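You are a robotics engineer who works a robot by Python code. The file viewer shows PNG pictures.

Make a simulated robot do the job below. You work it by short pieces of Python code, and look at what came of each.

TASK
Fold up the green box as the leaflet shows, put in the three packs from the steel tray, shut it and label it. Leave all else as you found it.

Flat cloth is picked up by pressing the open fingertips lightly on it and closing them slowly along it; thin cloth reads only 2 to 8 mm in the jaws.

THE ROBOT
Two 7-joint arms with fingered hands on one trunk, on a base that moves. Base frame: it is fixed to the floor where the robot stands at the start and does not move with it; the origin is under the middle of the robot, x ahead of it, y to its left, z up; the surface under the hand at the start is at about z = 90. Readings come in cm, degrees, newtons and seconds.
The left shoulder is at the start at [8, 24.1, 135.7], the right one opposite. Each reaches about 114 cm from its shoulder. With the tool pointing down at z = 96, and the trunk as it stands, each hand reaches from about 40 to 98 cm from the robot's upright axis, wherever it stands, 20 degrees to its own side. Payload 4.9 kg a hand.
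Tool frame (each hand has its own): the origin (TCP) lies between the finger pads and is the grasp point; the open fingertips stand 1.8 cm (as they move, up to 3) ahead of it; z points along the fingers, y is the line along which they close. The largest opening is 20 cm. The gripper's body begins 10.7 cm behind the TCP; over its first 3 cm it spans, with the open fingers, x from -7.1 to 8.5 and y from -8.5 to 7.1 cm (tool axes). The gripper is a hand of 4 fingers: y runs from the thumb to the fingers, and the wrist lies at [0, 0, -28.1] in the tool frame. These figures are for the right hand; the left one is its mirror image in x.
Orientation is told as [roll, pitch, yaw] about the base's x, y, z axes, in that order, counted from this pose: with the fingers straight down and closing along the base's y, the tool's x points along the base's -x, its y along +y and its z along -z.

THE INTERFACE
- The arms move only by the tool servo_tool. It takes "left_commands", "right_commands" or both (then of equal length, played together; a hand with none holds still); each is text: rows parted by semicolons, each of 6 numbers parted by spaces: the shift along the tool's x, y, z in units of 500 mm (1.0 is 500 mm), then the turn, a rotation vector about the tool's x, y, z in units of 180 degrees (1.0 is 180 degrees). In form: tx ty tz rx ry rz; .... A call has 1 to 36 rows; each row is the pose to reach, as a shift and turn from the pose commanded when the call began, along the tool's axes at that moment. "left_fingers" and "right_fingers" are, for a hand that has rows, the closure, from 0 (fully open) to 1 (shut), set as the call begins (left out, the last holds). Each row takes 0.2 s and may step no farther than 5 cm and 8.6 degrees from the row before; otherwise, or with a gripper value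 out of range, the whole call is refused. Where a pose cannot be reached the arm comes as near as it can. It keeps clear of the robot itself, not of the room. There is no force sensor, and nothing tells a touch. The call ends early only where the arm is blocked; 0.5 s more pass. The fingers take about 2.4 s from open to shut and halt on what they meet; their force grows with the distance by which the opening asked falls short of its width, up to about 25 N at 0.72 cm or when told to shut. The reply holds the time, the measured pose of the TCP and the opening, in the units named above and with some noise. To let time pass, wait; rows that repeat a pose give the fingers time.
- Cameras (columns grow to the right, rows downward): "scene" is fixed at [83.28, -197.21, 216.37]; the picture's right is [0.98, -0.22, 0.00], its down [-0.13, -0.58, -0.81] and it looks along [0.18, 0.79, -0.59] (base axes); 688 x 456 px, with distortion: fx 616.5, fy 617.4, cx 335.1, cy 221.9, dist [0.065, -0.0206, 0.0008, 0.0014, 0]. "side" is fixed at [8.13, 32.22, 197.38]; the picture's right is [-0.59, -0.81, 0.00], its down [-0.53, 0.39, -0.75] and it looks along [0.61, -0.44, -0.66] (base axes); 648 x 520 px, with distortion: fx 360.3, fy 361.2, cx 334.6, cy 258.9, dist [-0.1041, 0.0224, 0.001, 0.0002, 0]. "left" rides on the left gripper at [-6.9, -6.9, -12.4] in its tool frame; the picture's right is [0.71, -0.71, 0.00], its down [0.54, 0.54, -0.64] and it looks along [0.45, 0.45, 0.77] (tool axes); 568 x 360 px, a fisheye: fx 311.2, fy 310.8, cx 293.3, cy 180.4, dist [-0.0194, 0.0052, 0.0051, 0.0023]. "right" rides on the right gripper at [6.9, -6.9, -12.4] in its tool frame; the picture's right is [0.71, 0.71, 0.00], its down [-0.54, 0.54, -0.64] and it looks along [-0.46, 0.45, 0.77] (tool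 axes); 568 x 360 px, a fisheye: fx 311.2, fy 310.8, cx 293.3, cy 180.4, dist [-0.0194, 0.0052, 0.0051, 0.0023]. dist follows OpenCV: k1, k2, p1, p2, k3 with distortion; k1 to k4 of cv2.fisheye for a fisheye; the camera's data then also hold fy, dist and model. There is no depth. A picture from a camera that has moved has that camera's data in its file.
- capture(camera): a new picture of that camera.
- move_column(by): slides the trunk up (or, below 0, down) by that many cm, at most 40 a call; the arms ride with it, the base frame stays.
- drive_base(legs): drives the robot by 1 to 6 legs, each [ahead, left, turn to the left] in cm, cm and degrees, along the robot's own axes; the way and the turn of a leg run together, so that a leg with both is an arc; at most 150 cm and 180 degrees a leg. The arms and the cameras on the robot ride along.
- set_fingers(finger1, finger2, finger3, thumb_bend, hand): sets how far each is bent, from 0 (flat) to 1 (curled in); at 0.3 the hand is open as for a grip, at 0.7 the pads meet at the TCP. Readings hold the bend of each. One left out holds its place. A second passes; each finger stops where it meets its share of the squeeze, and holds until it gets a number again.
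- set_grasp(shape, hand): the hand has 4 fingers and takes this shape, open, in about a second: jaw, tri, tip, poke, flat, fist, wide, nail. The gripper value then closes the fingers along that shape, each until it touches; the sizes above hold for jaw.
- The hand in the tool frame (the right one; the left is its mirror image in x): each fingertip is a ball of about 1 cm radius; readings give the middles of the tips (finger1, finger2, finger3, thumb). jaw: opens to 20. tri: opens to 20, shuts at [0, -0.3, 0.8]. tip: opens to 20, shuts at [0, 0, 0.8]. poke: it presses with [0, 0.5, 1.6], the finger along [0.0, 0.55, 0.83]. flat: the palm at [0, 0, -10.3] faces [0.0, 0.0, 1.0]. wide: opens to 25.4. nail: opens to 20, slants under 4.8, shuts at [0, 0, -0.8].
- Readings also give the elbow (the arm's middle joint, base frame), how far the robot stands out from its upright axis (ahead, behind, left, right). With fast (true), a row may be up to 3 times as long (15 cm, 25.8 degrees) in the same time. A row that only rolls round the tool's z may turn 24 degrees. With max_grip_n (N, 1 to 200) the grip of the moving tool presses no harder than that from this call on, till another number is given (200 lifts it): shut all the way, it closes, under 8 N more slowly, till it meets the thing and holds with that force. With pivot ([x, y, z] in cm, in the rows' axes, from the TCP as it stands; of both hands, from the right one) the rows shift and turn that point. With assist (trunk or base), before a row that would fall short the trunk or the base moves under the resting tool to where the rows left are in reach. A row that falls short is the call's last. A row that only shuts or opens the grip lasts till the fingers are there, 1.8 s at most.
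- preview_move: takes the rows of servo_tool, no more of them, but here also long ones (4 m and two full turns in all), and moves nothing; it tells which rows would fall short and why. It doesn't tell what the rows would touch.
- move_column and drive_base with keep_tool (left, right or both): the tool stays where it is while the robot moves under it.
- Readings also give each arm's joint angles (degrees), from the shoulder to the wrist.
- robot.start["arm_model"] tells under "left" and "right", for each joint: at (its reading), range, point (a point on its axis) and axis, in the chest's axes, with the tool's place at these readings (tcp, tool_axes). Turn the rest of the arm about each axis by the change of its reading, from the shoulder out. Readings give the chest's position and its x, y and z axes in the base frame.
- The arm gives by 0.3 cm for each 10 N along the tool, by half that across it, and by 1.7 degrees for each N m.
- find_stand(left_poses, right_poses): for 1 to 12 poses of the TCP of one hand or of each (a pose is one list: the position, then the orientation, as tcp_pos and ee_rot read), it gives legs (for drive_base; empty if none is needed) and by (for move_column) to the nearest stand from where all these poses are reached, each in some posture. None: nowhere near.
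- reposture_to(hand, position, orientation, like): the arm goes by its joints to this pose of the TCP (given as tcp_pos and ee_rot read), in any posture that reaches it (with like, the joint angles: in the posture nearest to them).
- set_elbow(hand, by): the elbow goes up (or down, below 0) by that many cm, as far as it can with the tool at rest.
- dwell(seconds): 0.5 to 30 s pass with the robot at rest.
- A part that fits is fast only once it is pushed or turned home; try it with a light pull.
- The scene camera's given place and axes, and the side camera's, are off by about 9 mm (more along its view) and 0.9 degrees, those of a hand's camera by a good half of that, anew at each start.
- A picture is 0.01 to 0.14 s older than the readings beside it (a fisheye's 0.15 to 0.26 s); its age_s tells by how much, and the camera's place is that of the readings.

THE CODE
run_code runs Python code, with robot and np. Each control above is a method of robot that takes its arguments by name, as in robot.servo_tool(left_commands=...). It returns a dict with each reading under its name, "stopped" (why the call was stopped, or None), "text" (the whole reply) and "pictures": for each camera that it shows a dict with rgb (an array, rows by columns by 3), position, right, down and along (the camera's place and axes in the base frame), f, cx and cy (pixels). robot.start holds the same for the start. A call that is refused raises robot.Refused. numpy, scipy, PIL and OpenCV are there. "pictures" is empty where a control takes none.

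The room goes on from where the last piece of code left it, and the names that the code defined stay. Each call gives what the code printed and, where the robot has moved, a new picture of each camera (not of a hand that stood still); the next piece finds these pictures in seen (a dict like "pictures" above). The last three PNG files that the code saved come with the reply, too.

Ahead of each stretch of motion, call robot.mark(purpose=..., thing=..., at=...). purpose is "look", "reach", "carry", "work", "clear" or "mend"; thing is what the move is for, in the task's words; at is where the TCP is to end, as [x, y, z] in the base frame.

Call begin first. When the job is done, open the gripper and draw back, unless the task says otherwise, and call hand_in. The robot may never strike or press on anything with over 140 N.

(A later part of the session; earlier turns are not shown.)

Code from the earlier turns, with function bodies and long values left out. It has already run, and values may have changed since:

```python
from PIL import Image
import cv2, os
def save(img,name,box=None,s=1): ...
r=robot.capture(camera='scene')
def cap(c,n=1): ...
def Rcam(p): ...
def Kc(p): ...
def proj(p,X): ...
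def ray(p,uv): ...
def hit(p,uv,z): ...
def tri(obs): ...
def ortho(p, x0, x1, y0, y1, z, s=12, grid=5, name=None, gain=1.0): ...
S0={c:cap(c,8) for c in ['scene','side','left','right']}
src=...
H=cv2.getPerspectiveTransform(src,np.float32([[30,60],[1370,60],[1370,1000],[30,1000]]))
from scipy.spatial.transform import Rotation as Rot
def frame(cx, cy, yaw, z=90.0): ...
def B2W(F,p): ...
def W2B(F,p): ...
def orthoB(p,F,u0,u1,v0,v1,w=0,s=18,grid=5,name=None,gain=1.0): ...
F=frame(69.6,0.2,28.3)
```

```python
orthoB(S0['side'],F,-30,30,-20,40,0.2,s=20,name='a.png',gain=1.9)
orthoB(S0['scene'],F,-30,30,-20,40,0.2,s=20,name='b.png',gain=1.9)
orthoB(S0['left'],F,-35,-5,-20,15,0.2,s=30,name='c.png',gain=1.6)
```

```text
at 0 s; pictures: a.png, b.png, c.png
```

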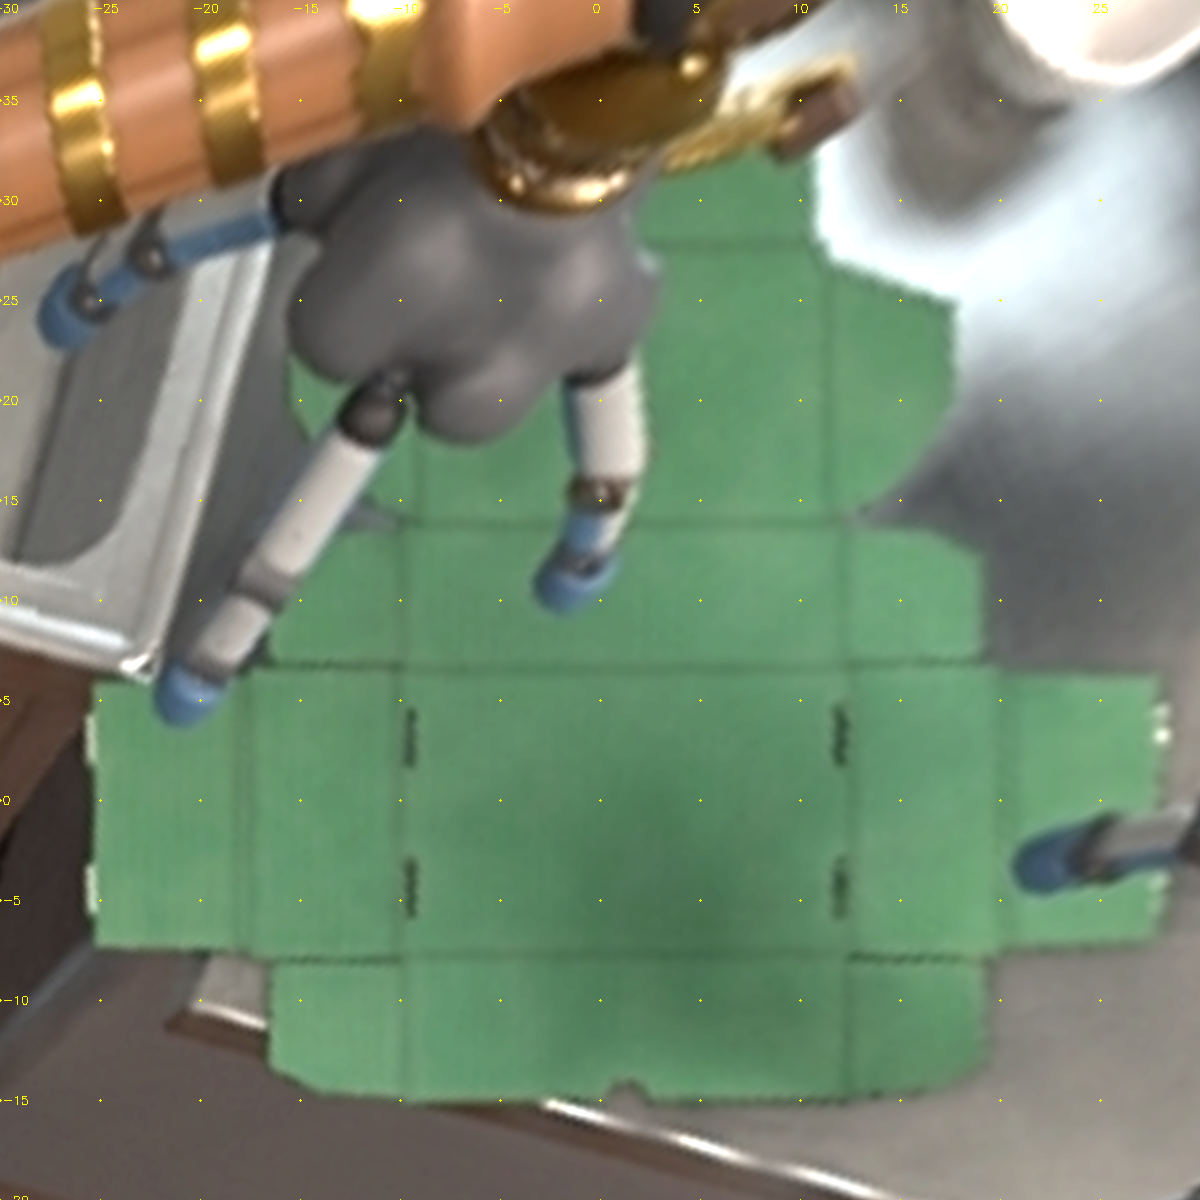

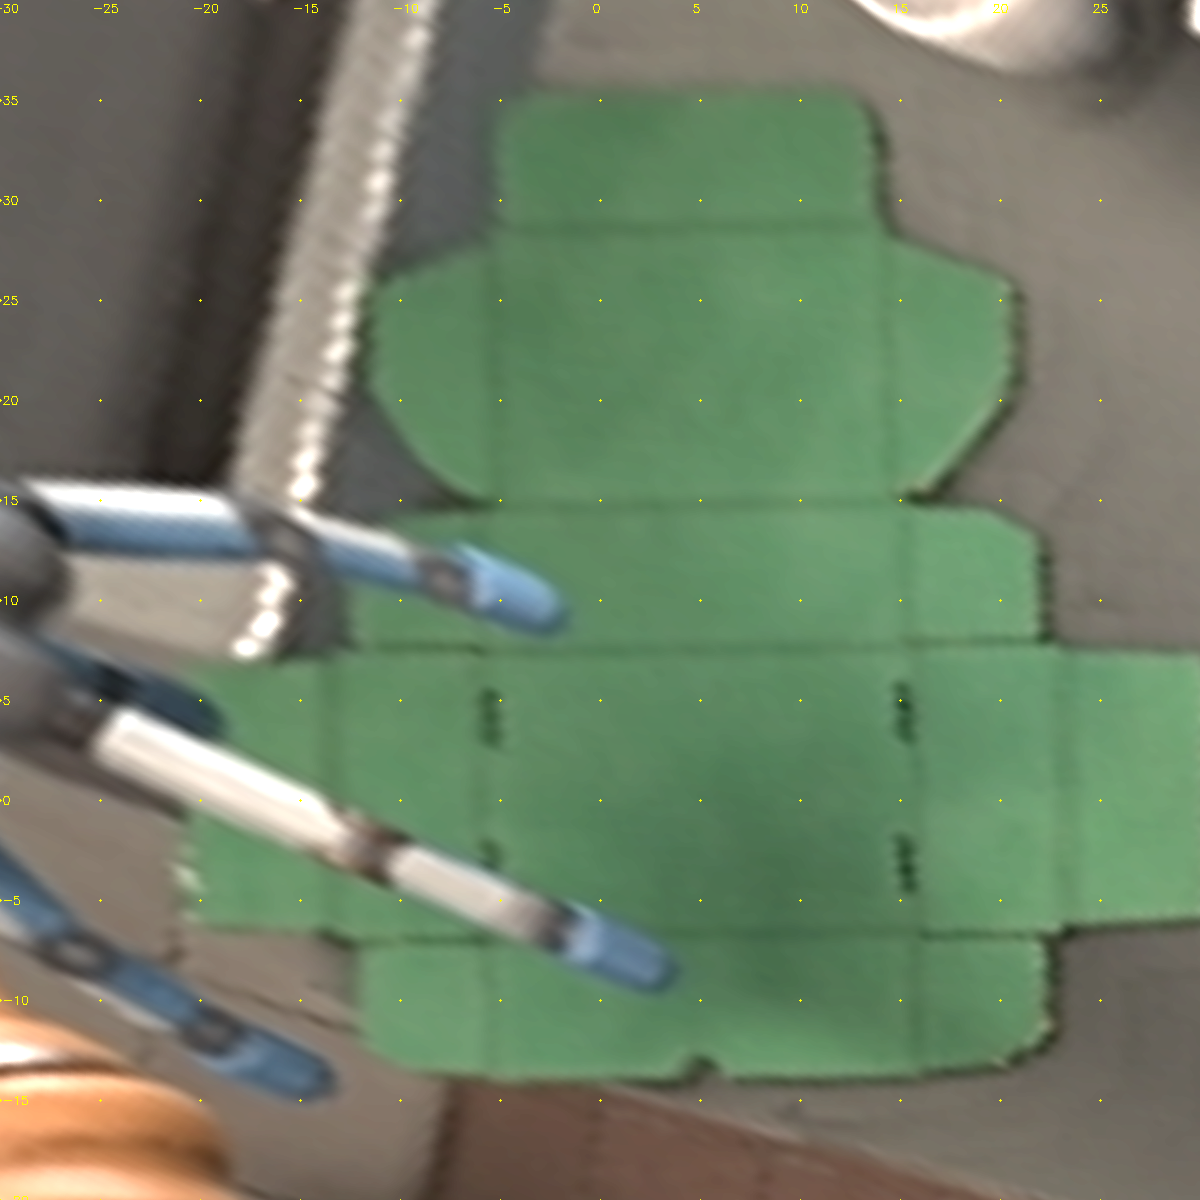

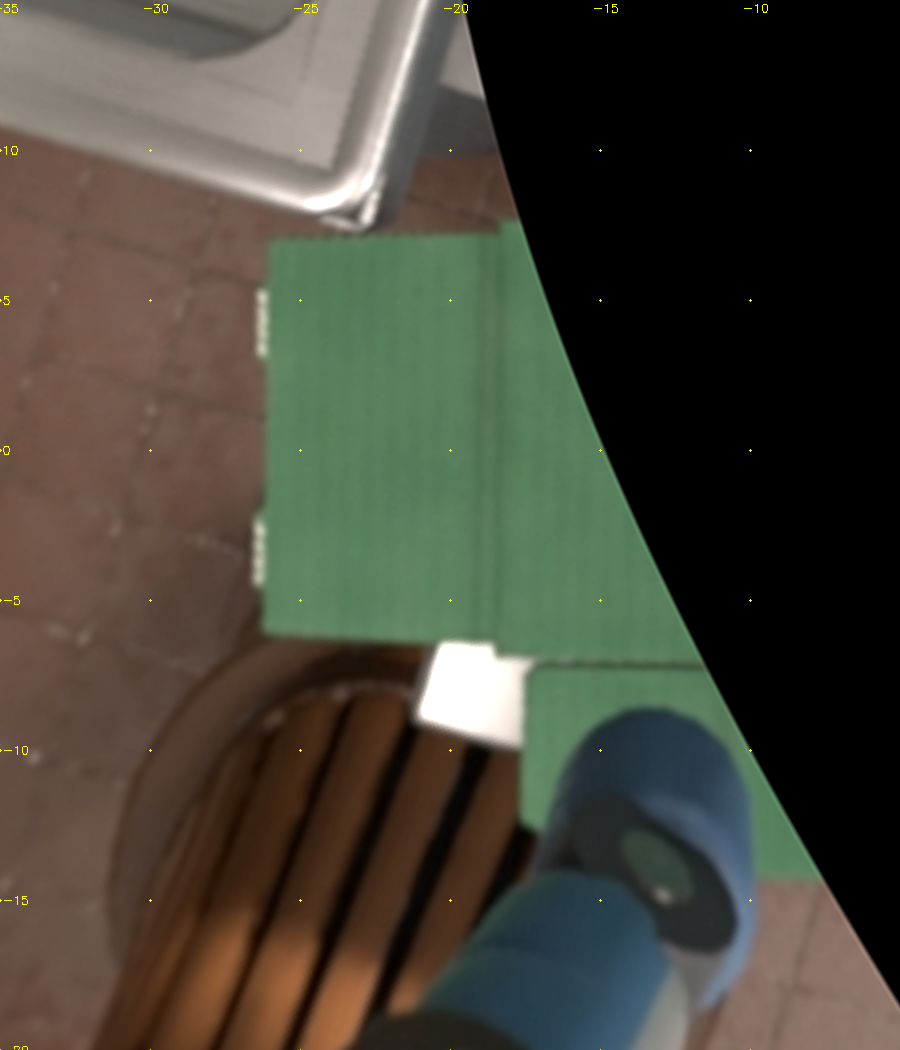

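```python
R0=np.diag([-1.,1,-1])
def rpy2R(e): return Rot.from_euler('xyz',e,degrees=True).as_matrix()@R0
def R2rpy(R): return Rot.from_matrix(R@R0.T).as_euler('xyz',degrees=True)
def pose(r,h): return np.array(r[h+'_tcp_pos'],float),rpy2R(r[h+'_ee_rot'])
def tipsW(r,h):
    p,R=pose(r,h); return p+np.array(r[h+'_fingertips'])@R.T
def crop(p,box,s,name,pts=None,gain=1.3,lines=None,ticks=True):
    x0,y0,x1,y1=box
    M=np.array([[s,0,-x0*s],[0,s,-y0*s]],float)
    im=cv2.warpAffine(p['rgb'],M,(int((x1-x0)*s),int((y1-y0)*s)),flags=cv2.INTER_CUBIC)
    im=np.clip(im.astype(float)*gain,0,255).astype(np.uint8).copy()
    if lines is not None:
        for L in lines:
            L=np.asarray(L,float); D=np.concatenate([np.linspace(L[i],L[i+1],8) for i in range(len(L)-1)])
            uv=(proj(p,D)-[x0,y0])*s
            cv2.polylines(im,[np.round(uv*8).astype(np.int32)],False,(255,80,255),1,cv2.LINE_AA,3)
    if pts is not None:
        for i,X in enumerate(pts):
            uv=(proj(p,X)-[x0,y0])*s; c=(int(round(uv[0])),int(round(uv[1])))
            cv2.drawMarker(im,c,(255,0,0),cv2.MARKER_CROSS,9,1); cv2.putText(im,str(i),(c[0]+4,c[1]-4),0,.4,(255,255,0),1)
    if name: Image.fromarray(im).save(name)
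    return im
st=robot.start
T=np.r_[tipsW(st,'left'),tipsW(st,'right')]
print(T, proj(S0['side'],T), proj(S0['scene'],T))
crop(S0['side'],(180,210,420,430),5,'a.png',T,1.6)
crop(S0['scene'],(100,20,240,230),5,'b.png',T,1.6)
```

```text
[[ 75.47        24.17       111.79      ]
 [ 64.53        35.2        111.85      ]
 [ 53.58        24.13       111.76      ]
 [ 64.59        13.19       111.74      ]
 [ 53.49881151 -21.02095629 110.56904267]
 [ 64.37766288 -10.13992688 110.47008853]
 [ 75.25846597 -21.14893423 110.46106444]
 [ 64.39945746 -32.08999835 110.52998372]] [[218.42447769 348.17105332]
 [195.43656408 397.87461331]
 [253.45445732 408.18294304]
 [270.54927461 355.98604404]
 [388.73187508 326.7371468 ]
 [338.42134246 320.84952355]
 [345.47191546 285.27738689]
 [391.2444159  290.10126081]] [[187.51837385 111.37001238]
 [157.79969157 101.45871626]
 [127.21121502 116.93436355]
 [157.72298624 127.54802741]
 [121.34954032 183.76750157]
 [157.32241581 163.00443467]
 [191.91933116 176.41515432]
 [156.84836905 198.83664159]]
at 0 s; pictures: a.png, b.png
```

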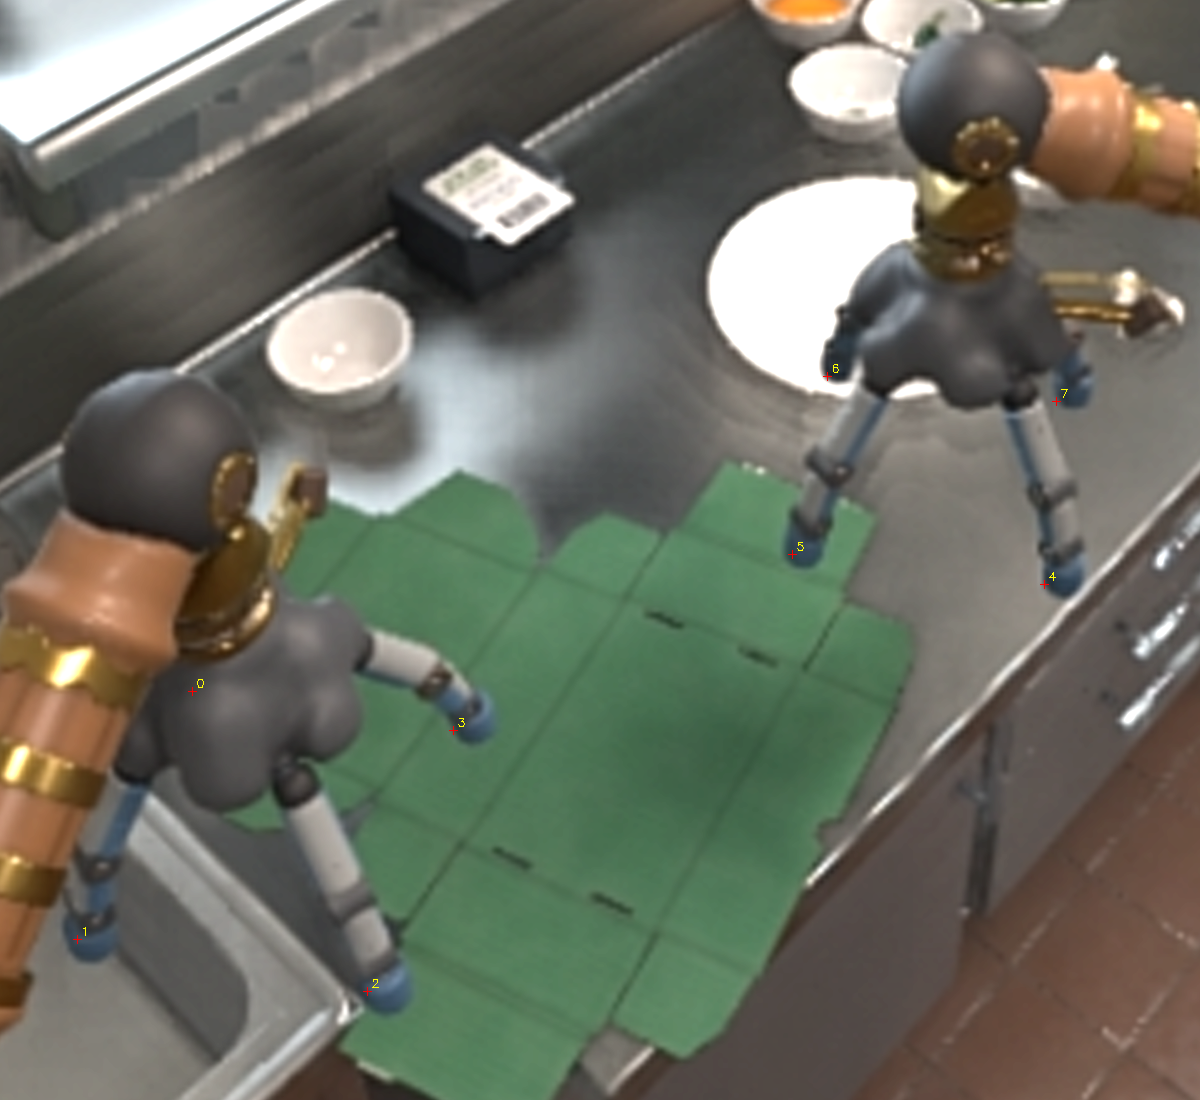

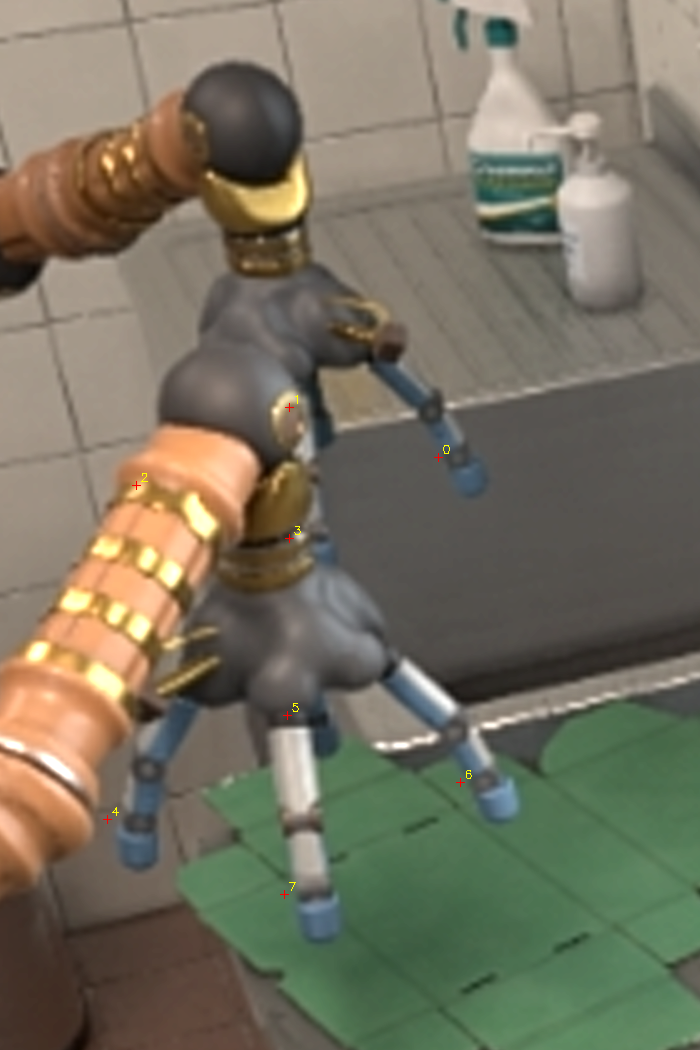

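```python
from scipy.optimize import least_squares
def o2px(p,px,s=20,u0=-30,v1=40,w=0.2,Fr=F):
    return proj(p,B2W(Fr,[u0+px[0]/s,v1-px[1]/s,w]))
picks={'right':dict(sLB=(383,726),sLF=(383,878),sRB=(818,724),sRF=(817,878),iRB=(1137,667),iRF=(1138,933),iLB=(65,672),notch=(600,1074),dR=(936,288),tR=(808,232),lL=(398,511),lR=(812,510)),
'side':dict(sLB=(410,738),sLF=(410,888),sRB=(840,735),sRF=(840,887),iLB=(94,683),iLF=(97,946),iRB=(1159,677),iRF=(1158,942),notch=(628,1080),dR=(955,300),tR=(824,244),lR=(835,522),lL=(418,523)),
'scene':dict(sLB=(491,717),sRB=(904,713),sRF=(906,864),notch=(702,1056),dR=(1018,288),tR=(882,226),tL=(492,231),lR=(890,503),lL=(492,506),iLF=(190,925))}
obs=[]
for c,d in picks.items():
    for k,px in d.items(): obs.append((c,k,o2px(S0[c],px)))
for k,px in dict(iLB=(270,240),iLF=(263,633)).items(): obs.append(('left',k,o2px(S0['left'],px,30,-35,15)))
tobs=[('side',T[i],np.array(px)/5+[180,210]) for i,px in {1:(90,940),2:(385,989),3:(471,721),4:(1062,577),5:(803,548),6:(838,362),7:(1073,389)}.items()]
tobs+=[('scene',T[i],np.array(px)/5+[100,20]) for i,px in {0:(470,481),4:(139,853),6:(500,806),7:(321,925)}.items()]
def adj(p,d):
    q=dict(p); Rc=Rcam(p)   # correction in the camera's own axes
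    q['position']=p['position']+d[:3]@Rc
    Rn=Rot.from_rotvec(np.radians(d[3:])).as_matrix().T@Rc
    q['right'],q['down'],q['along']=Rn; return q
def feats(g):
    su,sv,iu,iv,nv,du,dv,lu,tv,lv=g
    return dict(sLB=(-su,sv),sLF=(-su,-sv),sRB=(su,sv),sRF=(su,-sv),iRB=(iu,iv),iRF=(iu,-iv),iLB=(-iu,iv),iLF=(-iu,-iv),notch=(0,nv),dR=(du,dv),tR=(lu,tv),tL=(-lu,tv),lL=(-lu,lv),lR=(lu,lv))
cams=['scene','side','left','right']
def res(x):
    D={c:x[6*i:6*i+6] for i,c in enumerate(cams)}; Fr=frame(x[24],x[25],x[26],x[27]); ft=feats(x[28:])
    C={c:adj(S0[c],D[c]) for c in cams}; r=[]
    for c,k,uv in obs: r+=list((proj(C[c],B2W(Fr,[*ft[k],0]))-uv)/0.5)
    for c,X,uv in tobs: r+=list((proj(C[c],X)-uv)/0.6)
    for c in cams:
        s=0.6 if c in('scene','side') else 0.3
        r+=list(D[c]/s)
    r.append((x[27]-90.2)/0.6)
    return np.array(r)
x0=np.r_[np.zeros(24),69.6,.2,28.3,90.2,10.85,3.8,26.85,6.65,-13.7,16.8,25.6,10.3,28.4,14.5]
sol=least_squares(res,x0); x=sol.x
cov=np.linalg.inv(sol.jac.T@sol.jac); sd=np.sqrt(np.diag(cov))
np.set_printoptions(precision=2,suppress=True,linewidth=150)
print(x[:24].reshape(4,6)); print(x[24:],sd[24:]); print(np.sqrt(np.mean(sol.fun**2)))
CAL={c:x[6*i:6*i+6].copy() for i,c in enumerate(cams)}
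F0=F; F=frame(x[24],x[25],x[26],x[27])
C0={c:adj(S0[c],CAL[c]) for c in cams}
orthoB(C0['right'],F,-30,30,-20,40,0,s=20,name='a.png',gain=1.7)
orthoB(C0['side'],F,-40,50,-25,55,-0.2,s=14,name='b.png',gain=1.9)
orthoB(C0['scene'],F,-40,50,-25,55,-0.2,s=14,name='c.png',gain=1.9)
```

```text
[[-0.23 -0.44  0.41  0.19 -0.63  0.75]
 [-0.47  0.3   0.6  -0.14 -0.13  0.48]
 [ 0.28  0.07 -0.02 -0.01  0.31 -0.25]
 [-0.08 -0.07  0.65 -0.28 -0.07  0.1 ]]
[ 69.81  -0.1   28.23  90.4   10.66   3.77  26.32   6.52 -13.38  16.48  25.31  10.2   28.16  14.4 ] [0.1  0.1  0.15 0.13 0.05 0.04 0.08 0.04 0.07 0.1  0.14 0.05 0.13 0.08]
0.68621494213822
at 0 s; pictures: a.png, b.png, c.png
```

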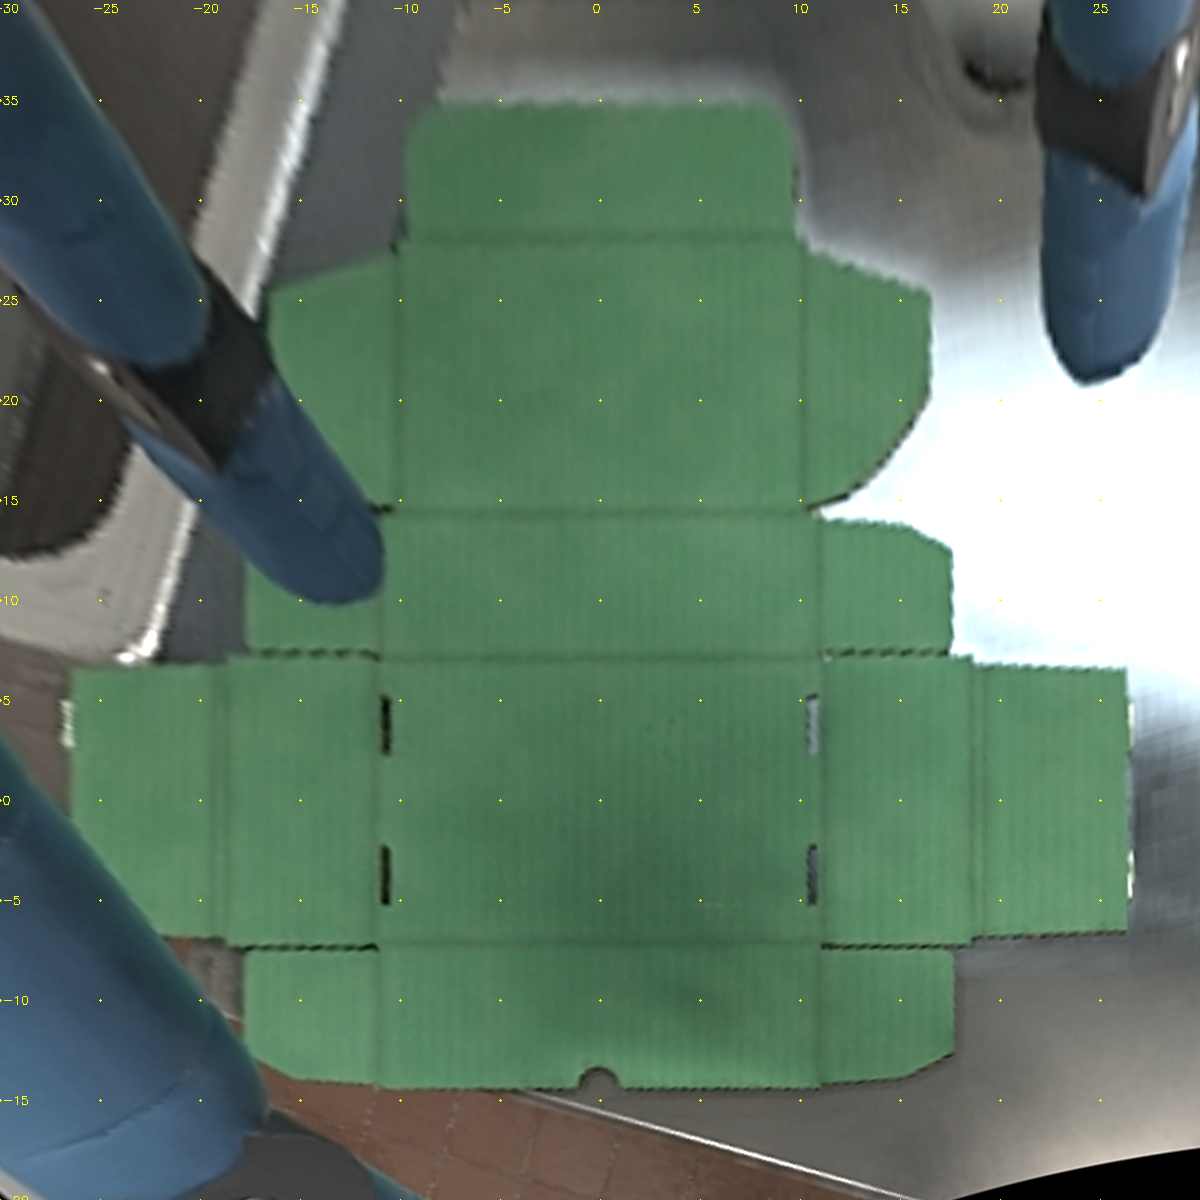

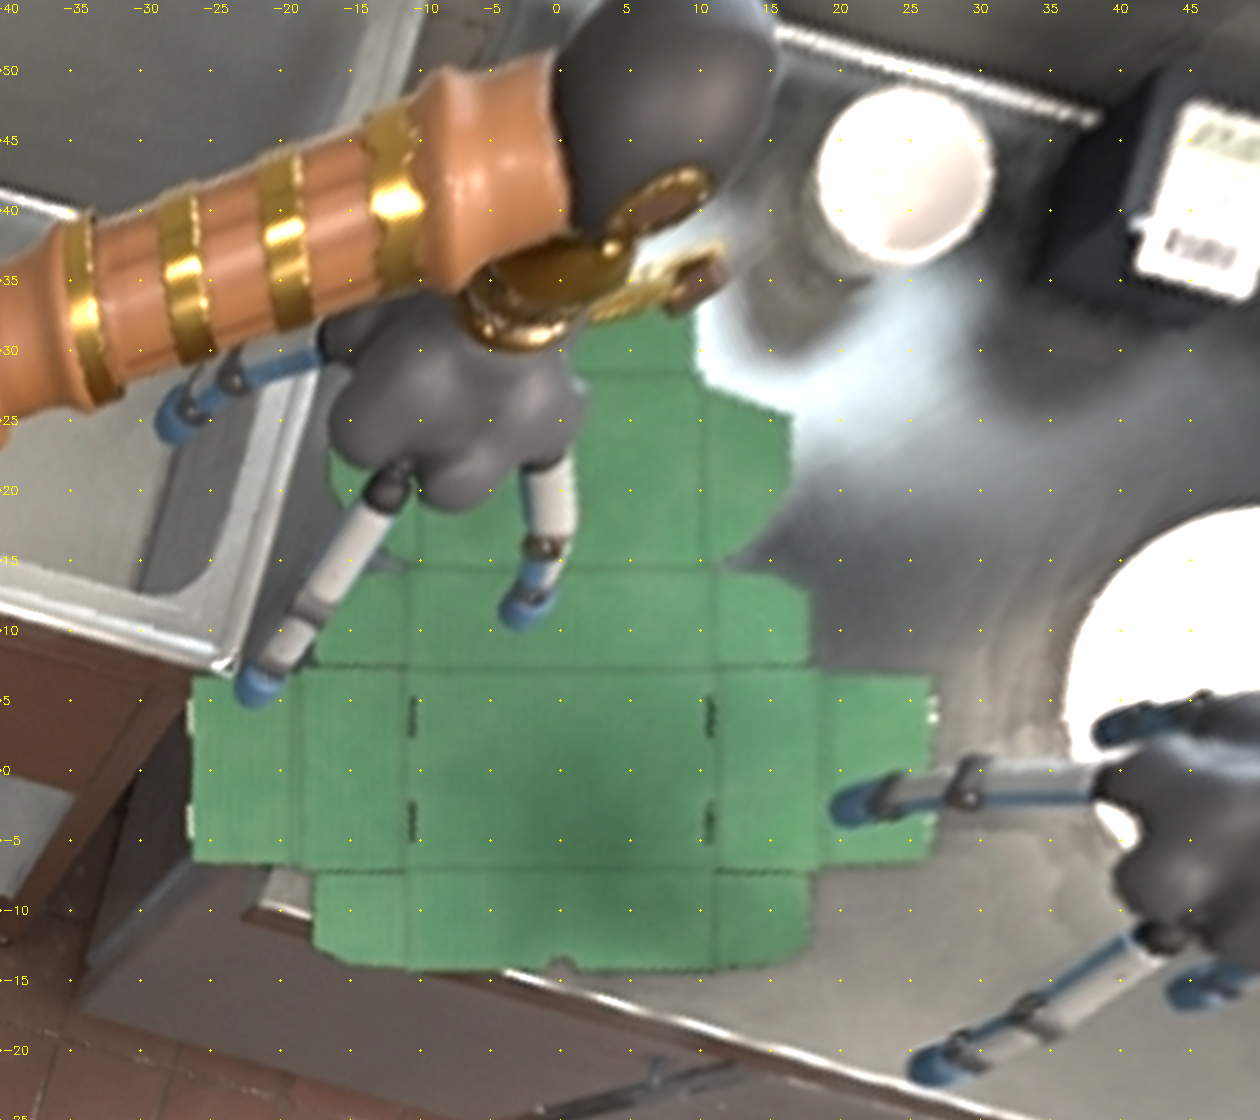

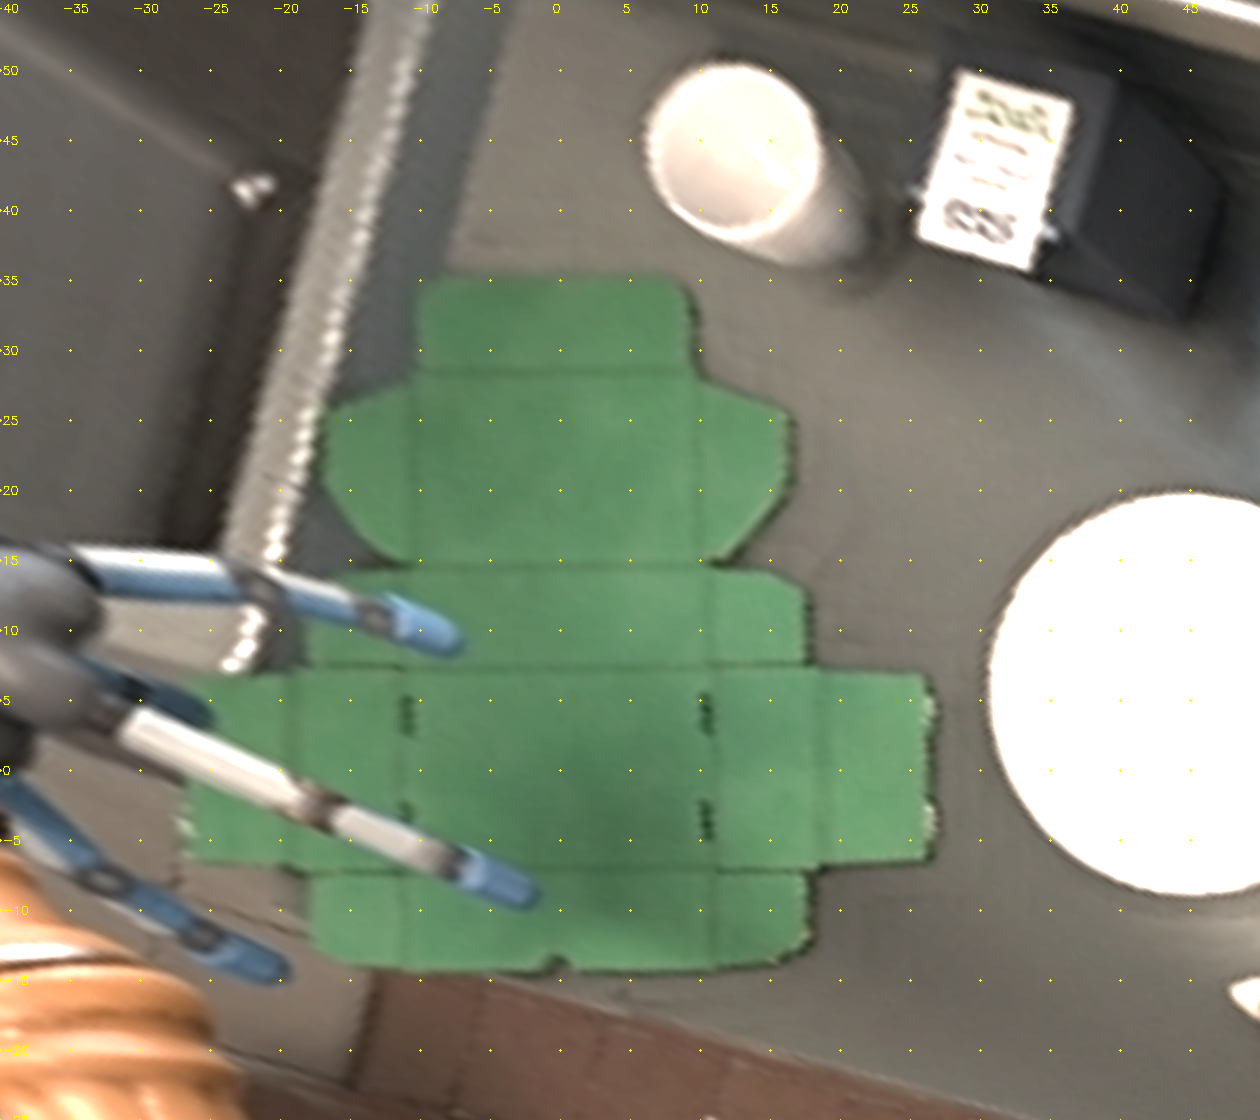

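```python
pR,RR=pose(st,'right')
def inplane(p,uv,P0,n):
    v=ray(p,uv)[0]; t=np.dot(P0-p['position'],n)/np.dot(v,n); return p['position']+t*v
for nm,uv,n in [('thumb PIP',(148,230),[1,0,0]),('thumb DIP',(243,60),[1,0,0]),('f1 PIP',(1340,232),[0,-1,0]),('f1 DIP',(1235,62),[0,-1,0]),('f3 DIP',(420,688),[0,-1,0]),('f3 PIP',(403,815),[0,-1,0]),('f2 DIP',(1062,688),[1,0,0]),('f2 PIP',(1078,818),[1,0,0])]:
    for off in (0.9,1.2):
        nw=RR@np.array(n,float); X=inplane(C0['right'],np.array(uv)/2.5,pR+off*nw,nw); print(nm,off,(X-pR)@RR)
for nm,uv in [('base',(385,660)),('PIP',(455,732)),('DIP',(487,782)),('tip',(500,806))]:
    X=inplane(C0['scene'],np.array(uv)/5+[100,20],pR+[0,-0.6,0],np.array([0,1.,0])); print(nm,(X-pR)@RR)
crop(C0['scene'],(115,110,215,215),10,'a.png',None,1.6)
crop(C0['right'],(140,220,230,360),8,'b.png',None,1.8)
crop(C0['right'],(40,0,160,100),9,'c.png',None,1.8)
```

```text
thumb PIP 0.9 [ 0.9  -9.3  -5.59]
thumb PIP 1.2 [ 1.2  -9.16 -5.9 ]
thumb DIP 0.9 [  0.9  -10.7   -1.64]
thumb DIP 1.2 [  1.2  -10.49  -2.16]
f1 PIP 0.9 [ 9.46 -0.9  -5.88]
f1 PIP 1.2 [ 9.31 -1.2  -6.18]
f1 DIP 0.9 [10.76 -0.9  -2.02]
f1 DIP 1.2 [10.54 -1.2  -2.52]
f3 DIP 0.9 [-10.14  -0.9   -2.05]
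f3 DIP 1.2 [-9.25 -1.2  -2.55]
f3 PIP 0.9 [-9.1  -0.9  -5.84]
f3 PIP 1.2 [-8.27 -1.2  -6.15]
f2 DIP 0.9 [ 0.9  11.49 -1.55]
f2 DIP 1.2 [ 1.2  10.55 -2.07]
f2 PIP 0.9 [ 0.9  10.09 -5.73]
f2 PIP 1.2 [ 1.2   9.22 -6.04]
base [ -5.84  -0.59 -11.09]
PIP [-9.23 -0.58 -5.45]
DIP [-10.65  -0.58  -1.55]
tip [-11.2   -0.58   0.34]
at 0 s; pictures: a.png, b.png, c.png
```

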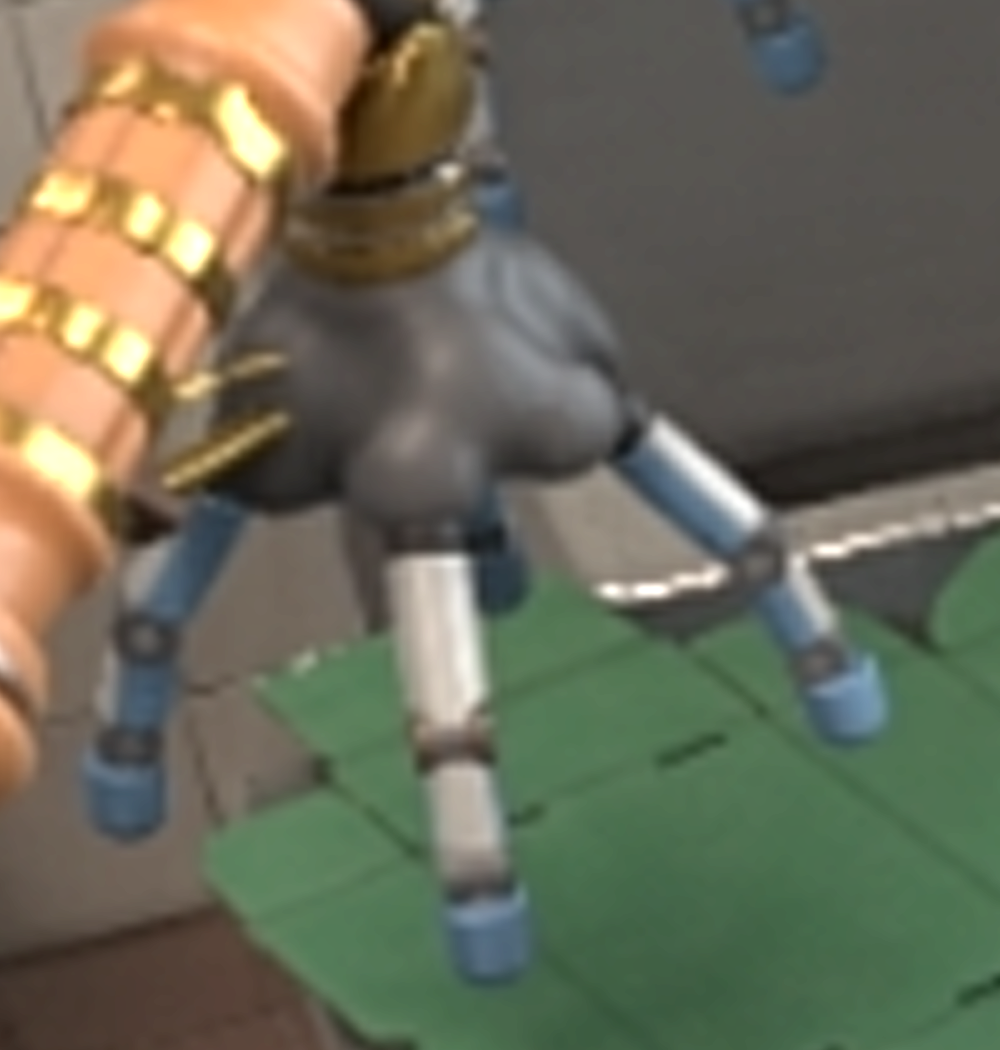

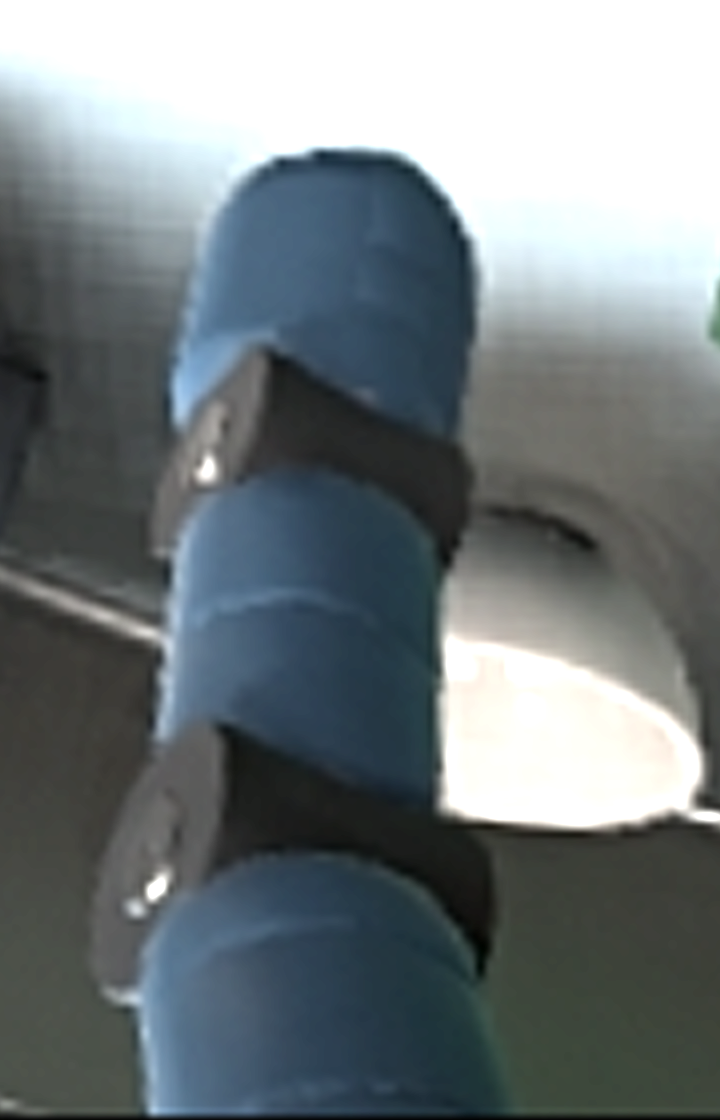

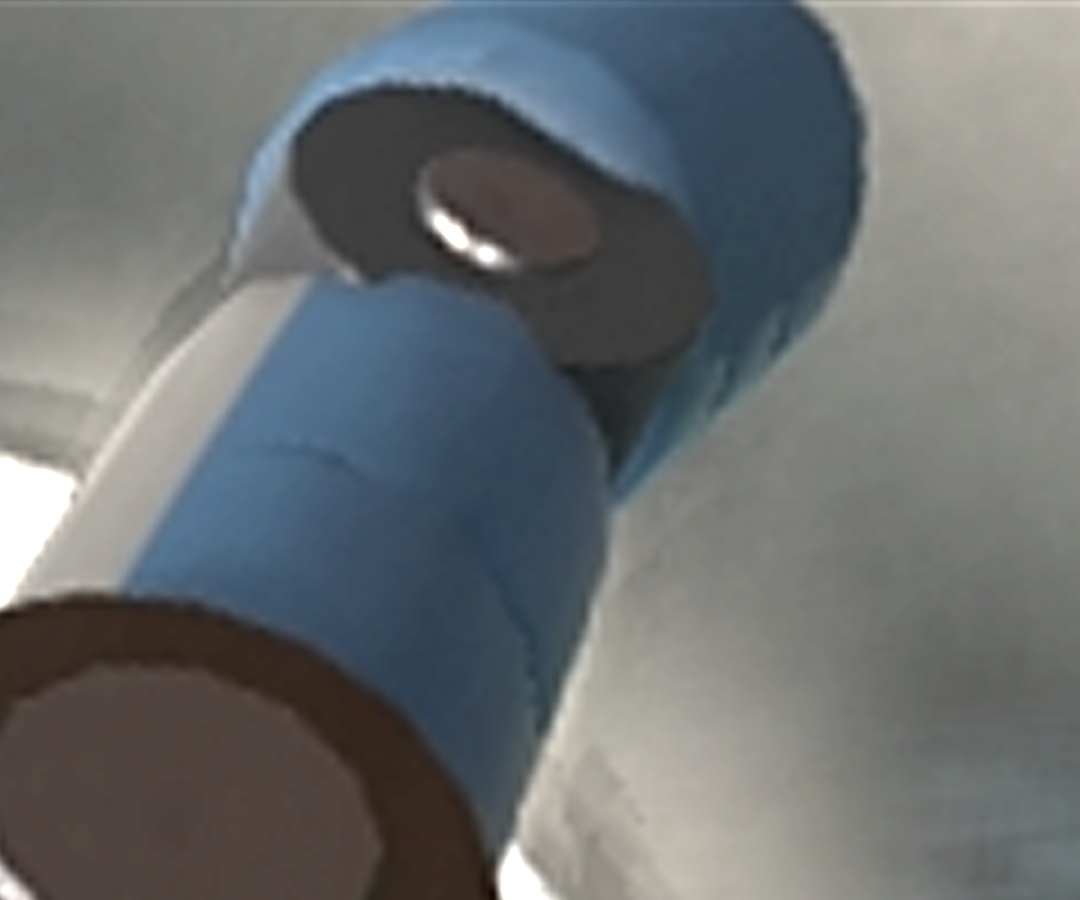

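```python
from scipy.spatial.transform import Slerp
CMD={h:pose(st,h) for h in('left','right')}
LAST=st
def show(r,keys=('tcp_pos','ee_rot','bend','fingertips','joint angles'),hands=('left','right')):
    print('t',r.get('clock'),'stopped',r['stopped'])
    for h in hands:
        print(h,*[ (k,r.get(h+'_'+k)) for k in keys])
robot.mark(purpose='reach',thing='green box',at=[72,-5,93.3])
r=robot.set_fingers(finger1=0.9,finger2=0,finger3=0.9,thumb_bend=0,hand='right'); show(r,hands=['right'])
r=robot.set_grasp(shape='poke',hand='left'); show(r,hands=['left']); LAST=r
print(r['text'])
def cc(c,n=3): return adj(cap(c,n),CAL[c])
a=crop(cc('scene'),(100,60,230,220),6,None,None,1.6); b=crop(cc('side'),(180,240,420,430),960/190,None,None,1.6)
Image.fromarray(np.hstack([a[:955],b[:955]])).save('a.png')
```

```text
t 2.0 stopped None
right ('tcp_pos', [64.17, -21.05, 111.41]) ('ee_rot', [0.0, 0.1, -0.1]) ('bend', [0.64, 0.1, 0.64, 0.0]) ('fingertips', [[2.79, 0.03, 0.63], [-0.07, 13.85, -1.04], [-2.84, -0.02, 0.66], [-0.03, -14.14, -1.34]]) ('joint angles', [46.0, 74.5, -72.0, 110.5, 80.8, -111.8, -29.7])
t 3.6 stopped None
left ('tcp_pos', [64.59, 24.18, 112.6]) ('ee_rot', [0.0, 0.0, 0.0]) ('bend', [0.75, 0.76, 0.74, 0.83]) ('fingertips', [[-3.2, -0.02, -3.53], [0.07, 3.16, -3.63], [3.16, 0.06, -3.33], [-0.03, 0.44, 0.47]]) ('joint angles', [47.6, 72.9, -68.4, 109.9, 79.8, -115.4, 146.7])
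clock: 3.6
left_tcp_pos: [64.59, 24.18, 112.6]
left_ee_rot: [0.0, 0.0, 0.0]
left_gripper_width: 0.01
left_shape: poke
left_bend: [0.75, 0.76, 0.74, 0.83]
left_fingertips: [[-3.2, -0.02, -3.53], [0.07, 3.16, -3.63], [3.16, 0.06, -3.33], [-0.03, 0.44, 0.47]]
left_joint angles: [47.6, 72.9, -68.4, 109.9, 79.8, -115.4, 146.7]
left_elbow: [40.01, 53.27, 124.13]
right_tcp_pos: [64.18, -21.05, 111.4]
right_ee_rot: [0.0, 0.1, -0.1]
right_gripper_width: 12.62
right_shape: fingers
right_bend: [0.75, 0.1, 0.75, 0.0]
right_fingertips: [[0.67, -0.02, -0.76], [-0.07, 13.85, -1.04], [-0.74, 0.01, -0.86], [-0.03, -14.14, -1.34]]
right_joint angles: [46.0, 74.5, -72.0, 110.5, 80.8, -111.8, -29.7]
right_elbow: [40.88, -52.54, 125.1]
trunk travel left (down, up): [-37.5, 46.5]
robot x, y, heading: [0.05, 0.12, 0.0]
stands out: [75.2, 30.0, 62.5, 61.5]
chest position: [0.65, 0.04, 135.66]
chest axes: [[1.0, 0.0, -0.0049], [0.0, 1.0, -0.0001], [0.0049, 0.0001, 1.0]]
at 4 s; pictures: scene, right, left, side, a.png
```

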